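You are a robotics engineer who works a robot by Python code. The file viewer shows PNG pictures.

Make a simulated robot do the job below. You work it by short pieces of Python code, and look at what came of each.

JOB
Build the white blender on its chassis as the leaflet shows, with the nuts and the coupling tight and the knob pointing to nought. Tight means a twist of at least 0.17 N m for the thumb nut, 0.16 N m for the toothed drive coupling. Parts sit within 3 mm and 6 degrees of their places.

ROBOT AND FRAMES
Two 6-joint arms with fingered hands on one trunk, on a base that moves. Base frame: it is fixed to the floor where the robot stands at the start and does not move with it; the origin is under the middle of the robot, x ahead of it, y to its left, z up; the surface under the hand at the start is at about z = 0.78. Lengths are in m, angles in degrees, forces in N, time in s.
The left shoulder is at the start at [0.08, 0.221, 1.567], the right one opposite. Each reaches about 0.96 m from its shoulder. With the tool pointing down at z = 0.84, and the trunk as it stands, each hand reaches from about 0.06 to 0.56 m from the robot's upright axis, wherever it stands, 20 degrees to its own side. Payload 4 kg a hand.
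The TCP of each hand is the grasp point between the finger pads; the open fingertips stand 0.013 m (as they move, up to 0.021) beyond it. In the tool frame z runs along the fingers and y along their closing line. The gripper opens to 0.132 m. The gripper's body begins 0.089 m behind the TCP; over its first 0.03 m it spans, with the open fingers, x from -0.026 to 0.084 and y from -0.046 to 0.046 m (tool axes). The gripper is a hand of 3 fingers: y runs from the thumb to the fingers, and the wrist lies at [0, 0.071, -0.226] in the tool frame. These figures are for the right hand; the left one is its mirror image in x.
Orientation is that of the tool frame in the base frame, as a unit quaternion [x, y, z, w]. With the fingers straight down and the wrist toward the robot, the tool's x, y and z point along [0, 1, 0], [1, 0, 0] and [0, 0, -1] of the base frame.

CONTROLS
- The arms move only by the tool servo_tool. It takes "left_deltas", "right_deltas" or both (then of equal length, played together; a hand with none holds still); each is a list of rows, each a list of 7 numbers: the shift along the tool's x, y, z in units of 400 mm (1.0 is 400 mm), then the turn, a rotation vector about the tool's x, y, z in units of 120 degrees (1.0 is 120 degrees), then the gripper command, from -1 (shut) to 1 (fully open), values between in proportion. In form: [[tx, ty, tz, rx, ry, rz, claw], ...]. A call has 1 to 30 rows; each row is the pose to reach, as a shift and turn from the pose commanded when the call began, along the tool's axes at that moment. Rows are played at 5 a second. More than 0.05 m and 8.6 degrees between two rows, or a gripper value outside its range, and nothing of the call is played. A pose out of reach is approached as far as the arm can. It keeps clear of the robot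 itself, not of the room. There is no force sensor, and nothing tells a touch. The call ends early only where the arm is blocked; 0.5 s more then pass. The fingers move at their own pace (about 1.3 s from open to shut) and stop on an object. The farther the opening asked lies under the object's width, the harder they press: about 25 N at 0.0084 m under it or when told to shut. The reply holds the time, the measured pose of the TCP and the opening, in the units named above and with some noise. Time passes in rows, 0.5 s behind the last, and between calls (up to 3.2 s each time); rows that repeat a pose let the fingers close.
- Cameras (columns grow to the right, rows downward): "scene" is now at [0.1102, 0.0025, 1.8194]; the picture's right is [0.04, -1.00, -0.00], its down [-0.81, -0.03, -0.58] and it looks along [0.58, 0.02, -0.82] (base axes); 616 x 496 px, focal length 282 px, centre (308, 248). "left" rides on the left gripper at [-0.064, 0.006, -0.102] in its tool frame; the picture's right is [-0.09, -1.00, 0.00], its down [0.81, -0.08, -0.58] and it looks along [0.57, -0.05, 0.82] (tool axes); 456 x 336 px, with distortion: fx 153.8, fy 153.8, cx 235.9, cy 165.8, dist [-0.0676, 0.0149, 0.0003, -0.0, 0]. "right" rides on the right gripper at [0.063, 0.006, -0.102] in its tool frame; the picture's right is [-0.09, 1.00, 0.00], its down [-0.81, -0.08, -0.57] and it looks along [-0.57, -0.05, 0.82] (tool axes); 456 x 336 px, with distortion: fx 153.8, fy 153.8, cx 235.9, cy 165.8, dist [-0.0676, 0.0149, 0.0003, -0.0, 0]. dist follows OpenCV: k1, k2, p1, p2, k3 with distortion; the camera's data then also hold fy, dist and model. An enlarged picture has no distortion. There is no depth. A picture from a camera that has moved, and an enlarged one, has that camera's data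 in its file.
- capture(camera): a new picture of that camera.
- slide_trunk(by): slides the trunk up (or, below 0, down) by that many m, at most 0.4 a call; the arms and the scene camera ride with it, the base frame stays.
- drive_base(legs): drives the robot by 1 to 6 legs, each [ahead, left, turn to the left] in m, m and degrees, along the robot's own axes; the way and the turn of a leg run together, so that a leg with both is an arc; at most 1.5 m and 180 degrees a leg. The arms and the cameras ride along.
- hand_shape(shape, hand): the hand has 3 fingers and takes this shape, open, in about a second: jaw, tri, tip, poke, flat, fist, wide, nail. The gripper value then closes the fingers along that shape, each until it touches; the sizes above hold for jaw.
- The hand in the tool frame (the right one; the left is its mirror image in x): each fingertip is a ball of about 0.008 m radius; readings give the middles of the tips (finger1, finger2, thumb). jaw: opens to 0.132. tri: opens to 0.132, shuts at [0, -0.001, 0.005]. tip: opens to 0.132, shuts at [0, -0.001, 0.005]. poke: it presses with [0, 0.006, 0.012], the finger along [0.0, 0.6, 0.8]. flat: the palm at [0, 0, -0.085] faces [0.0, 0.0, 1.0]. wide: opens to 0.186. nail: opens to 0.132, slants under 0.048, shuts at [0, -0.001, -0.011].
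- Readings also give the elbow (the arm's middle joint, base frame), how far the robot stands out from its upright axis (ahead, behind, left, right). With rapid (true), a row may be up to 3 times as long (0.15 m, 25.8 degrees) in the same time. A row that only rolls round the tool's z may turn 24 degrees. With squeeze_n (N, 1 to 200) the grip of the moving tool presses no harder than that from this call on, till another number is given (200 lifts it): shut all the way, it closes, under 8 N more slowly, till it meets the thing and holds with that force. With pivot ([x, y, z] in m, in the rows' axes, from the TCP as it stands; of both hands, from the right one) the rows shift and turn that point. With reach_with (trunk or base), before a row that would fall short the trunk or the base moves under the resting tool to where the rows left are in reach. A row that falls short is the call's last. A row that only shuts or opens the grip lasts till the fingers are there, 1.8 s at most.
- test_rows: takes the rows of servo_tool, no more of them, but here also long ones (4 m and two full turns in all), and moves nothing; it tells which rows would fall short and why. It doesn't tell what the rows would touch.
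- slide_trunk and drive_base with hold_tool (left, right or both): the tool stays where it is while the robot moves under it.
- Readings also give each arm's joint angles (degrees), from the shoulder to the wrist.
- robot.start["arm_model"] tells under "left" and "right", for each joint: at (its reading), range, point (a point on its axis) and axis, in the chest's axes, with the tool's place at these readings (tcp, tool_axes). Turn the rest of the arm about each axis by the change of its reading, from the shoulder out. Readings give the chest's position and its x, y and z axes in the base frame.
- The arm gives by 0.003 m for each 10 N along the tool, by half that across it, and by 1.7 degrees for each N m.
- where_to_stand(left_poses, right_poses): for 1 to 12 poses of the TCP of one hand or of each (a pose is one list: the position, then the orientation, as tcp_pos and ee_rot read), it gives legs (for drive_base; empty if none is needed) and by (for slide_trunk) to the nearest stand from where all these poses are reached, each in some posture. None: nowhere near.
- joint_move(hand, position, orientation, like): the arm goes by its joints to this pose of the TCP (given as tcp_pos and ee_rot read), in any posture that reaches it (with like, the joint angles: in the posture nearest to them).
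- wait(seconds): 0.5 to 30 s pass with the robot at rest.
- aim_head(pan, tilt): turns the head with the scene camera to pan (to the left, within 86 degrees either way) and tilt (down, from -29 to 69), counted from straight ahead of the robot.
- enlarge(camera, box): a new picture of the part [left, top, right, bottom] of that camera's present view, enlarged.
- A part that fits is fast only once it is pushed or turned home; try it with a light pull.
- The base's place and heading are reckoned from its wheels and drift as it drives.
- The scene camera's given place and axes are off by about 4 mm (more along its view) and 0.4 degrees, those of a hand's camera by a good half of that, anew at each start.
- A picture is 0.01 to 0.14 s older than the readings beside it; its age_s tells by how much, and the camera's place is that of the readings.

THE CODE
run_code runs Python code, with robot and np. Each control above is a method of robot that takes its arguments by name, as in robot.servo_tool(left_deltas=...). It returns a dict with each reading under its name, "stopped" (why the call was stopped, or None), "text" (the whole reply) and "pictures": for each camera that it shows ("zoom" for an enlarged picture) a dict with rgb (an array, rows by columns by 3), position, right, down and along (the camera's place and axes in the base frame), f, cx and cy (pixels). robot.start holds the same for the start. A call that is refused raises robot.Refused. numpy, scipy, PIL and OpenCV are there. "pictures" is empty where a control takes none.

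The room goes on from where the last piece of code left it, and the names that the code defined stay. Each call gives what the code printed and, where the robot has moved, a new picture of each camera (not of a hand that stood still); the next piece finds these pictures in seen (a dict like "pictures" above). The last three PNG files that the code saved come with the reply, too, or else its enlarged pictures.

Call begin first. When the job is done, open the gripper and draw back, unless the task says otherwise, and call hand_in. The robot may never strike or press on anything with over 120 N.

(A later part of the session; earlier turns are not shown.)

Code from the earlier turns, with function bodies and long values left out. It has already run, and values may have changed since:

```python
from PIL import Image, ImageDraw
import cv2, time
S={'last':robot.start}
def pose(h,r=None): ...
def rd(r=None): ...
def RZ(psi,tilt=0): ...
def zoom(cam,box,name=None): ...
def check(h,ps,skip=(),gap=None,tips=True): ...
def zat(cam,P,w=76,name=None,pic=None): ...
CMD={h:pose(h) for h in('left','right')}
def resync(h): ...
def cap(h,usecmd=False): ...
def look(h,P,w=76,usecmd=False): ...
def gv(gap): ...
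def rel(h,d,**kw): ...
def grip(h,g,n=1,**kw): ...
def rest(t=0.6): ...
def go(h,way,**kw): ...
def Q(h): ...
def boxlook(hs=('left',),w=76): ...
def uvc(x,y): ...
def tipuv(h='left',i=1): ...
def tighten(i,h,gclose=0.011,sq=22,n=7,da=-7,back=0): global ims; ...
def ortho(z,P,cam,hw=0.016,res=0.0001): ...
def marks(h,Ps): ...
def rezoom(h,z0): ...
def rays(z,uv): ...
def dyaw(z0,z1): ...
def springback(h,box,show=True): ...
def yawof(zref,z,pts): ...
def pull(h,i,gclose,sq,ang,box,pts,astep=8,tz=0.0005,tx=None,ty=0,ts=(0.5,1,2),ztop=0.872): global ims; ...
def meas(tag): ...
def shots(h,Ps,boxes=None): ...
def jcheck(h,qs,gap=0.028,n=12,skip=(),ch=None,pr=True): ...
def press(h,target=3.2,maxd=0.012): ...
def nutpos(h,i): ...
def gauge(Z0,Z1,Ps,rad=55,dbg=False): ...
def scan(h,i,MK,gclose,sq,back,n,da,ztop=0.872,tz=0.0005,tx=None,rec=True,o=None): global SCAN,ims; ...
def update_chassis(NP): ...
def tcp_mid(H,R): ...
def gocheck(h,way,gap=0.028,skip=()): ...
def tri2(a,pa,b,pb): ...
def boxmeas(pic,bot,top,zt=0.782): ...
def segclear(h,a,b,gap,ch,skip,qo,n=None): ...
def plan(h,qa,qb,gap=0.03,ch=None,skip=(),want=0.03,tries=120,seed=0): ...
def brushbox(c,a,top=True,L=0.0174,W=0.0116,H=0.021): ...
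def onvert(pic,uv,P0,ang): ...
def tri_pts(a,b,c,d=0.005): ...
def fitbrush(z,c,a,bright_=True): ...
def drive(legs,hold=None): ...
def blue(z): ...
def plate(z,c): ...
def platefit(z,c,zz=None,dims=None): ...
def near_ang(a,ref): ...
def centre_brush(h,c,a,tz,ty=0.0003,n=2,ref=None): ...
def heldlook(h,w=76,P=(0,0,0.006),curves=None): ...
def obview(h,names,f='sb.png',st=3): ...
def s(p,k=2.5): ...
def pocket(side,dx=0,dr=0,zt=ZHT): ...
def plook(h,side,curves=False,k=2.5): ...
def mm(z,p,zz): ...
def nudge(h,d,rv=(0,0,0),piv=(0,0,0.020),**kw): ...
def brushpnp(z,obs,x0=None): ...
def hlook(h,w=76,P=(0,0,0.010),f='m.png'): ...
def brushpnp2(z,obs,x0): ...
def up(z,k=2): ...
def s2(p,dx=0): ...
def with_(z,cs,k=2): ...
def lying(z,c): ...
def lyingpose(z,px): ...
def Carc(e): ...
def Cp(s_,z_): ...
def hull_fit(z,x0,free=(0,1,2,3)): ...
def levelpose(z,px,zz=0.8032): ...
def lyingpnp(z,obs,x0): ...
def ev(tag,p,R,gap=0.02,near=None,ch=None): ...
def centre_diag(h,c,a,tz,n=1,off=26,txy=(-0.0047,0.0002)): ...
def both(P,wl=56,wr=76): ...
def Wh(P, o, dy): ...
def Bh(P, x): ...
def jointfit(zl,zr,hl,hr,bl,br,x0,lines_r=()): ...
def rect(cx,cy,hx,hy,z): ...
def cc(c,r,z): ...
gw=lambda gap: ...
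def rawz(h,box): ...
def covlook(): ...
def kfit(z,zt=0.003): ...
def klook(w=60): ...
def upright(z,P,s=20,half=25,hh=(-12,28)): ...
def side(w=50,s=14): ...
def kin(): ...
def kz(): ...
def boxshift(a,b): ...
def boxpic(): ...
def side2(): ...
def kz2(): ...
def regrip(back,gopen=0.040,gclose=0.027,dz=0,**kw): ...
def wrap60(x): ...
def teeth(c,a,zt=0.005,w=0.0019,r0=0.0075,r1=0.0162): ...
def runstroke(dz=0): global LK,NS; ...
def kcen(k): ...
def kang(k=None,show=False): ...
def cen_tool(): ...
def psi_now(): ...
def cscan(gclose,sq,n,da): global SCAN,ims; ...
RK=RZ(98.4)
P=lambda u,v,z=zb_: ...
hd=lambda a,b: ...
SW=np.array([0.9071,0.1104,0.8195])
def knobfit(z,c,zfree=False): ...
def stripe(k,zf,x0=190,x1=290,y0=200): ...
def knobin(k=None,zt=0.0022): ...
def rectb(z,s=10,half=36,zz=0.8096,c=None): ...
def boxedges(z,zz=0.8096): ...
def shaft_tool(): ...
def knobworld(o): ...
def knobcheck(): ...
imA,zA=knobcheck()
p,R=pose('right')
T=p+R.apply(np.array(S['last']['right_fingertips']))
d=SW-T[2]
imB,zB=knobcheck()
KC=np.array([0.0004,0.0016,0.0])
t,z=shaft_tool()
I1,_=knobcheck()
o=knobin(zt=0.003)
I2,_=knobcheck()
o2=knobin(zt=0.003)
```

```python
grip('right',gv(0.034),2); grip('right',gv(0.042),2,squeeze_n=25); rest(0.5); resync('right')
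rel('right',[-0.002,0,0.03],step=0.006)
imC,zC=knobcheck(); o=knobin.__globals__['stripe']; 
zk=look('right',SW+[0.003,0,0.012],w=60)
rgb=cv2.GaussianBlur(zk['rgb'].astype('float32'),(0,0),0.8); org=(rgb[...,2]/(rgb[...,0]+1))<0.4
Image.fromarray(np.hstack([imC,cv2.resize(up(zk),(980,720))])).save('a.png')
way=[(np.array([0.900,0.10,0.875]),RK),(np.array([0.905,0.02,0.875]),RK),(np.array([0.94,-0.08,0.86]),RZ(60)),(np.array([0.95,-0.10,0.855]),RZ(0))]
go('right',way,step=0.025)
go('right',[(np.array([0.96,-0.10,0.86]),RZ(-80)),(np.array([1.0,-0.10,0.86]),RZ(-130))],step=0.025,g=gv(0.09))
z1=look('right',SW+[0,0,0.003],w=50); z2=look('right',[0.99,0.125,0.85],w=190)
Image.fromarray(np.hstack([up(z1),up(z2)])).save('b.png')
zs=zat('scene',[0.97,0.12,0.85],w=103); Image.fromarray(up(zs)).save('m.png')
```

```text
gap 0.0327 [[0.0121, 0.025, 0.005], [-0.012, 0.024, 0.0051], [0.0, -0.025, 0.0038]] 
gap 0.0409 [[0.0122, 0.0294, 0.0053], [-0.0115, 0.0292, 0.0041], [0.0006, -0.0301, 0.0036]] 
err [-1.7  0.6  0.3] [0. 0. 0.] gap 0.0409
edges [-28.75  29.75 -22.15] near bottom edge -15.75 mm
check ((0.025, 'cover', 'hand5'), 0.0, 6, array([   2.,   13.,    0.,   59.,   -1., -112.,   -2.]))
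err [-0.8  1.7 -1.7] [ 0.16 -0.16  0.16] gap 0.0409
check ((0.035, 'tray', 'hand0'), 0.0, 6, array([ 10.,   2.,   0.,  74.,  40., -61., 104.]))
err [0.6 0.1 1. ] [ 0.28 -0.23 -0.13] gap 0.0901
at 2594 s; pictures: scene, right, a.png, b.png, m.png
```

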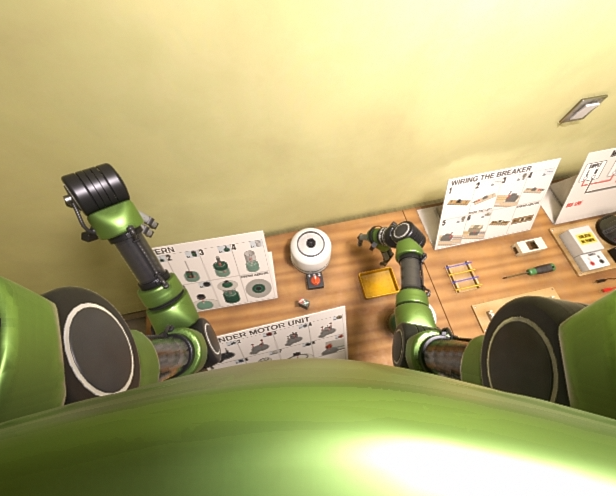

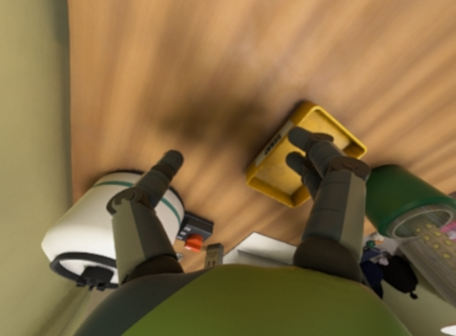

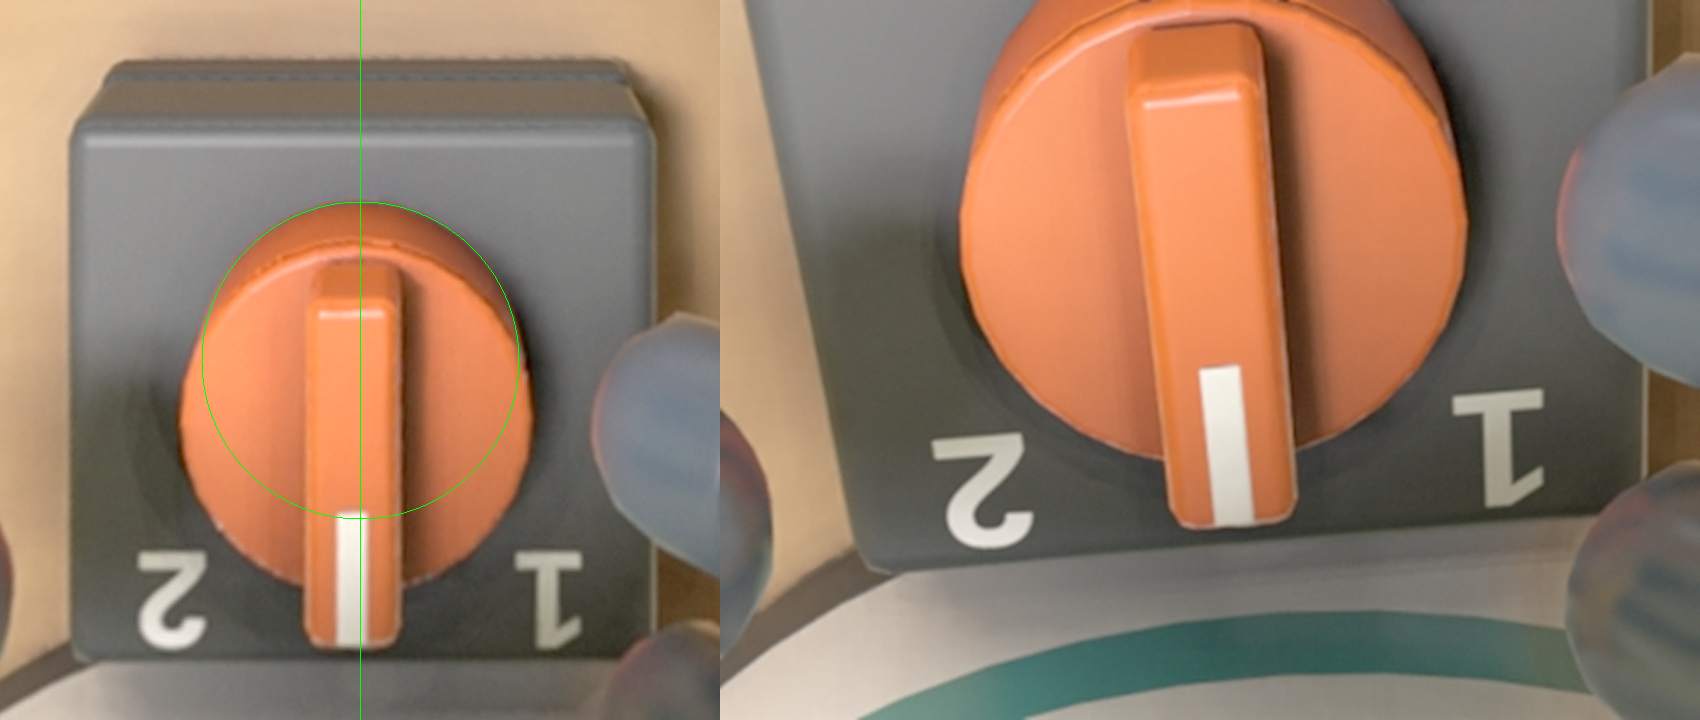

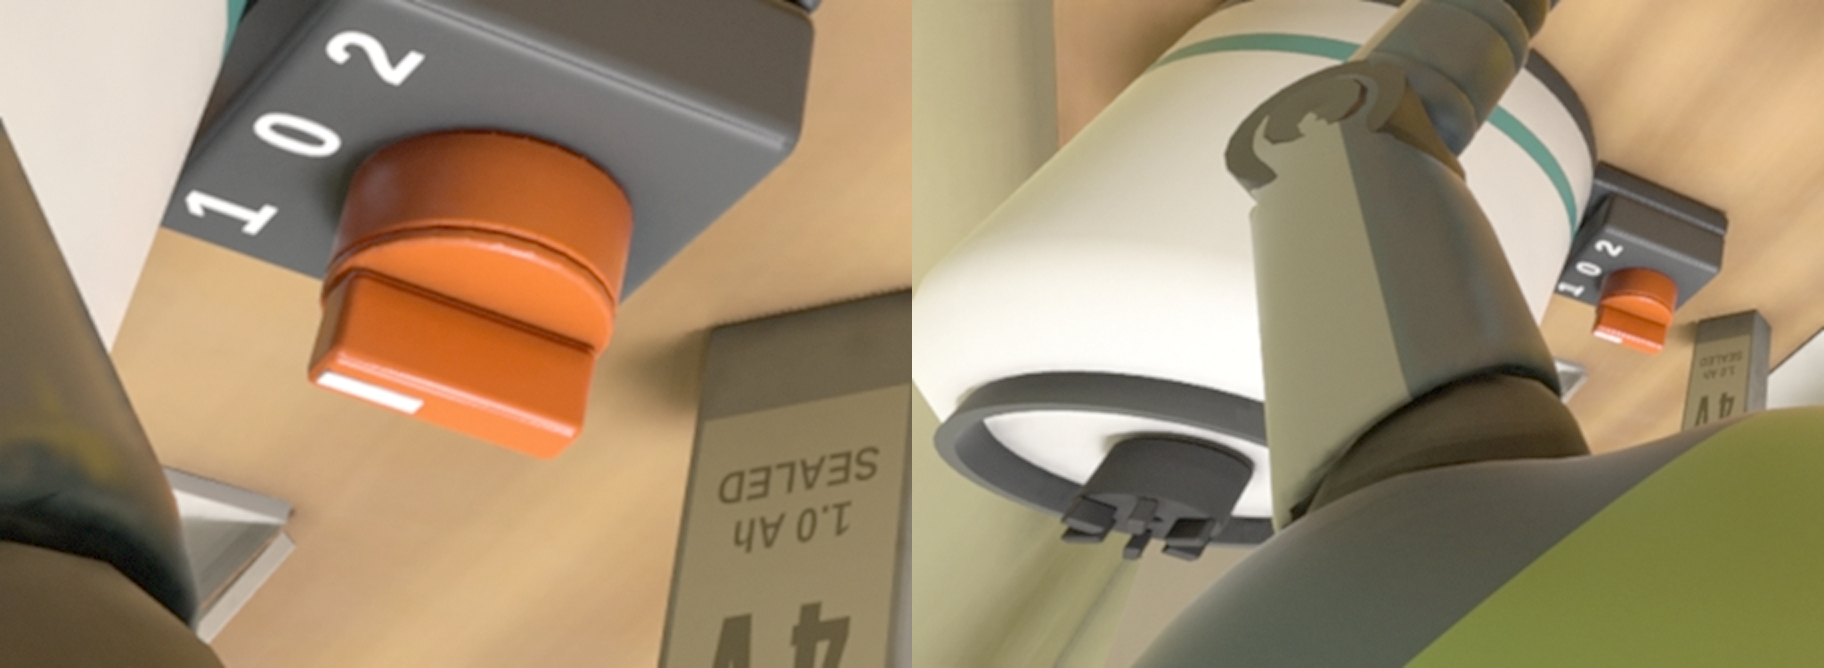

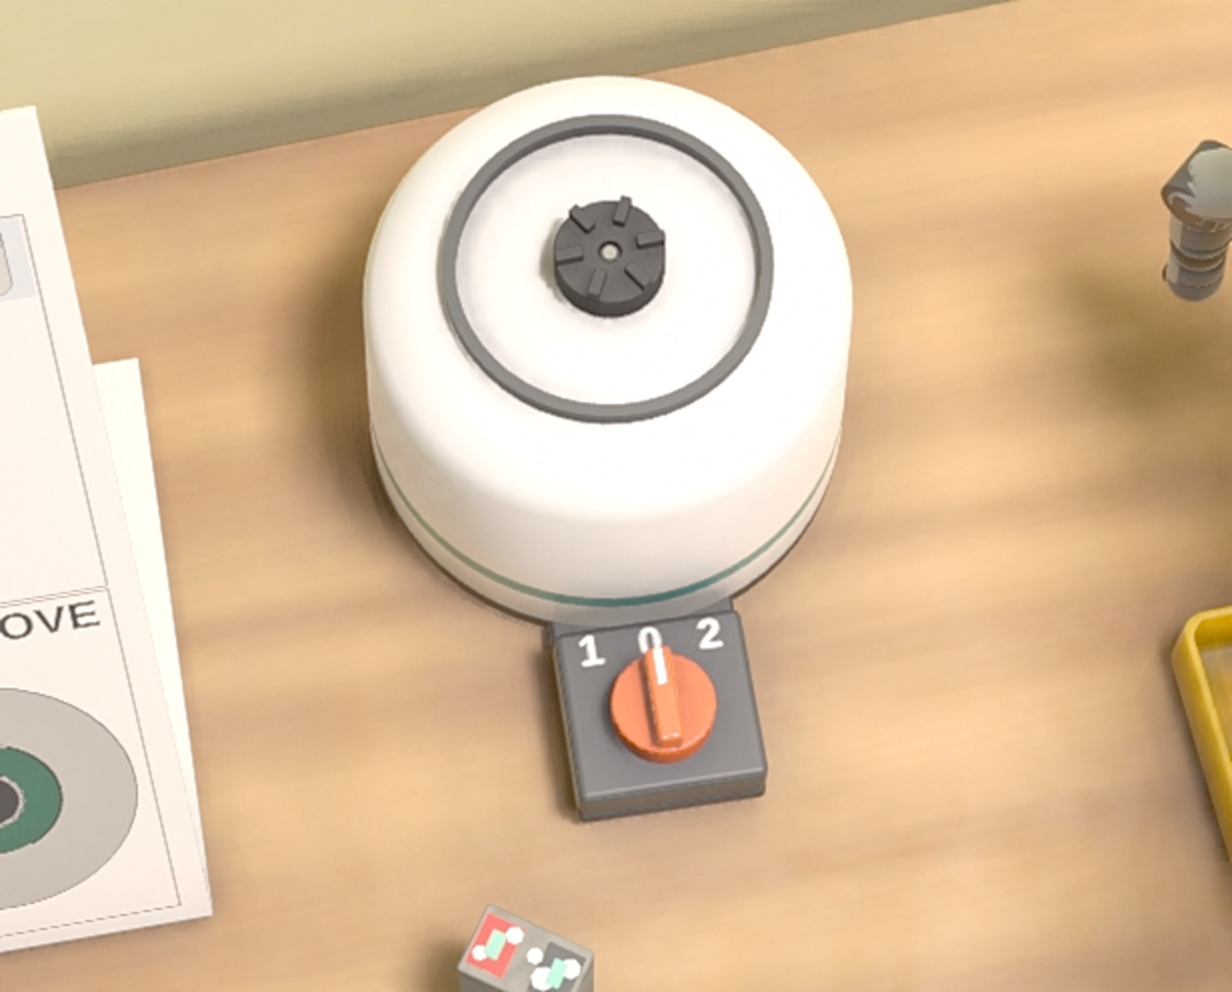

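```python
go('right',[(np.array([0.99,-0.16,1.03]),RZ(-135))],step=0.025)
print(check('right',[CMD['right']],gap=0.132), check('left',[CMD['left']],gap=0.132))
grip('right',1,2); grip('left',1,2); rest(2); rd()
z=zoom('scene',[180,200,470,380]); Image.fromarray(up(z)).save('a.png')
z=zat('scene',[0.97,0.12,0.85],w=103); Image.fromarray(up(z,1)).save('b.png')
pic=cap('right'); Image.fromarray(up(pic,2)).save('m.png')
```

```text
check ((0.06, 'tray', 'hand1'), 0.0, 5, array([ 19.,  -1.,   0., 106.,  35., -86., 119.]))
err [-0.8  1.2  1.8] [-0.    0.    0.08] gap 0.0901
((0.131, 'lantern', 'hand2'), 0.0, 0, array([ 19.,  -1.,   0., 106.,  36., -86., 119.])) ((0.074, 'wall', 'hand6'), 0.0, 0, array([  25.,    3.,    0.,  132.,  -25.,  -98., -145.]))
gap 0.1312 [[0.0124, 0.0723, 0.0058], [-0.0122, 0.0735, 0.0053], [-0.0007, -0.0755, 0.0046]] 
gap 0.1309 [[-0.0123, 0.0743, 0.0043], [0.0116, 0.0746, 0.0048], [0.0004, -0.0747, 0.0048]] 
left [0.9353, 0.5607, 1.1999] [0.982, -0.177, 0.058, -0.01] gap 0.1309 jaw J [25.7, 2.9, 0.0, 132.0, -24.2, -97.6, -145.1]
right [0.9893, -0.1588, 1.0317] [0.924, -0.382, 0.0, 0.0] gap 0.1312 jaw J [19.2, -1.0, 0.0, 106.2, 35.5, -86.1, 119.3]
t 2600.5 stopped None base [0.5095, 0.1324, 0.0] chest [0.511, 0.1343, 1.5797] trunk [-0.833, 0.007]
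at 2601 s; pictures: scene, right, left, a.png, b.png, m.png
```

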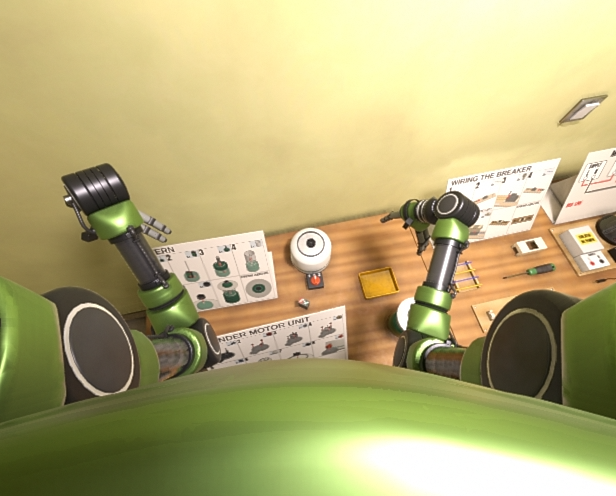

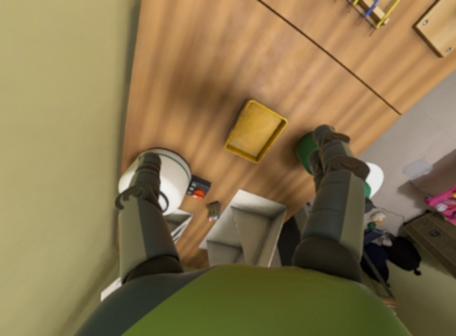

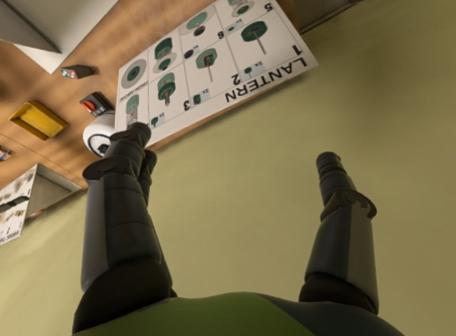

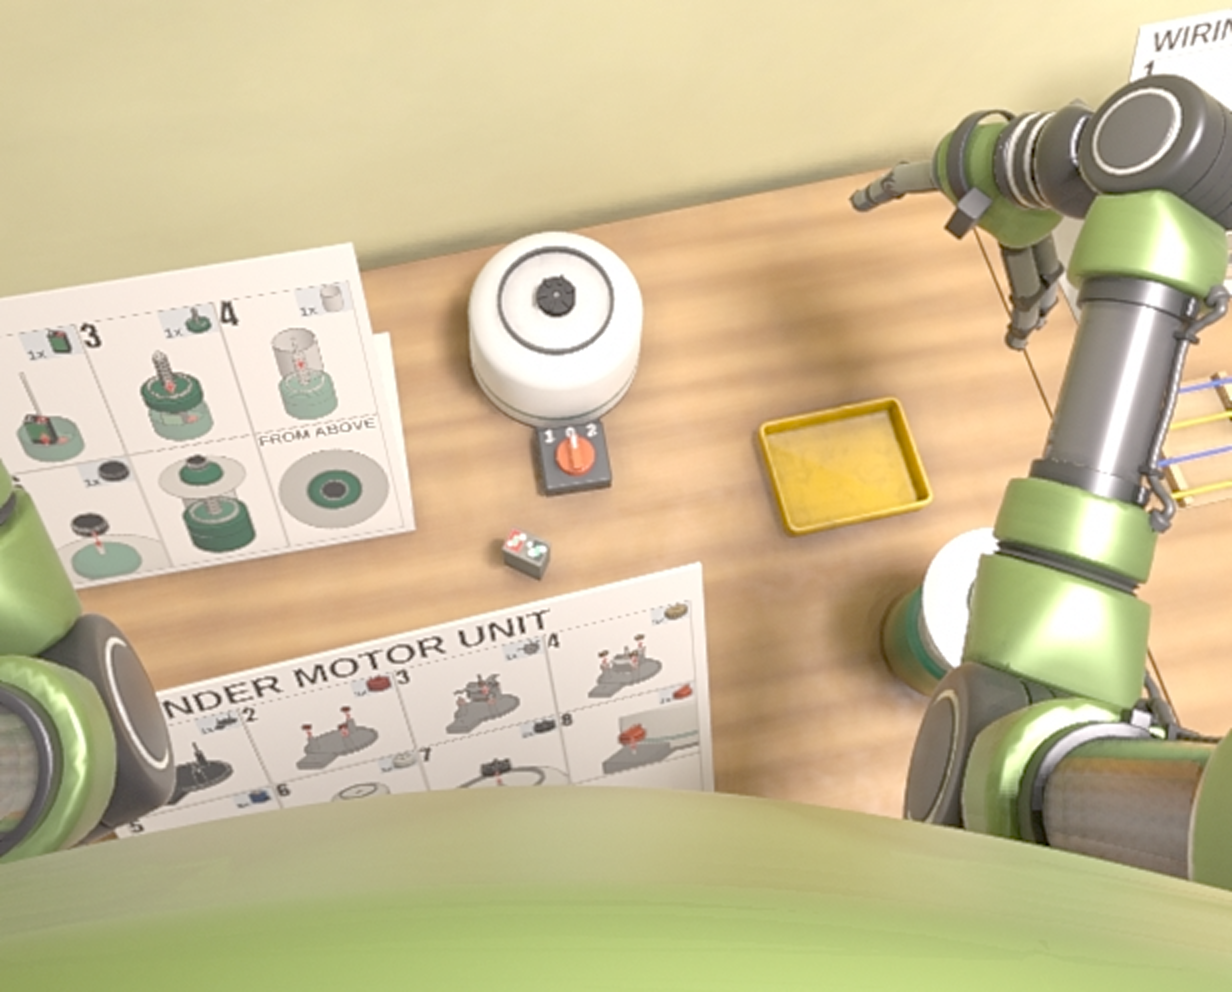

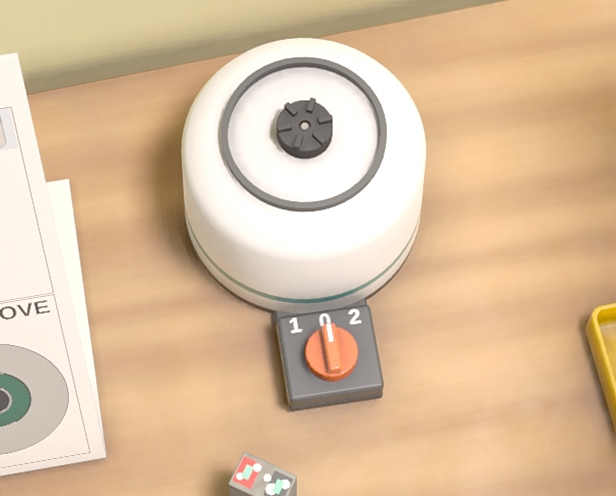

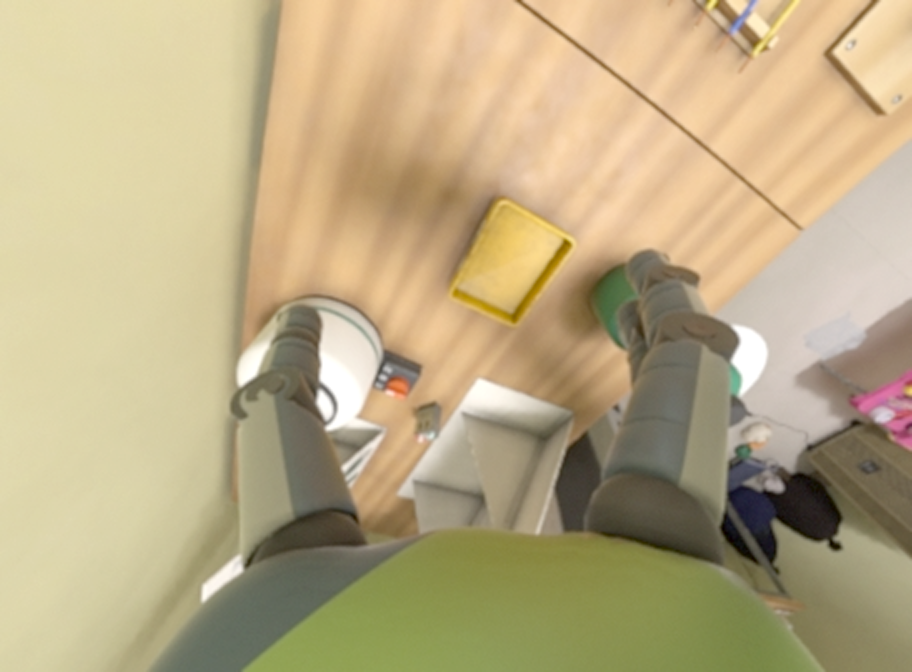

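Request:
hand_in()

```text
Handed in.
```

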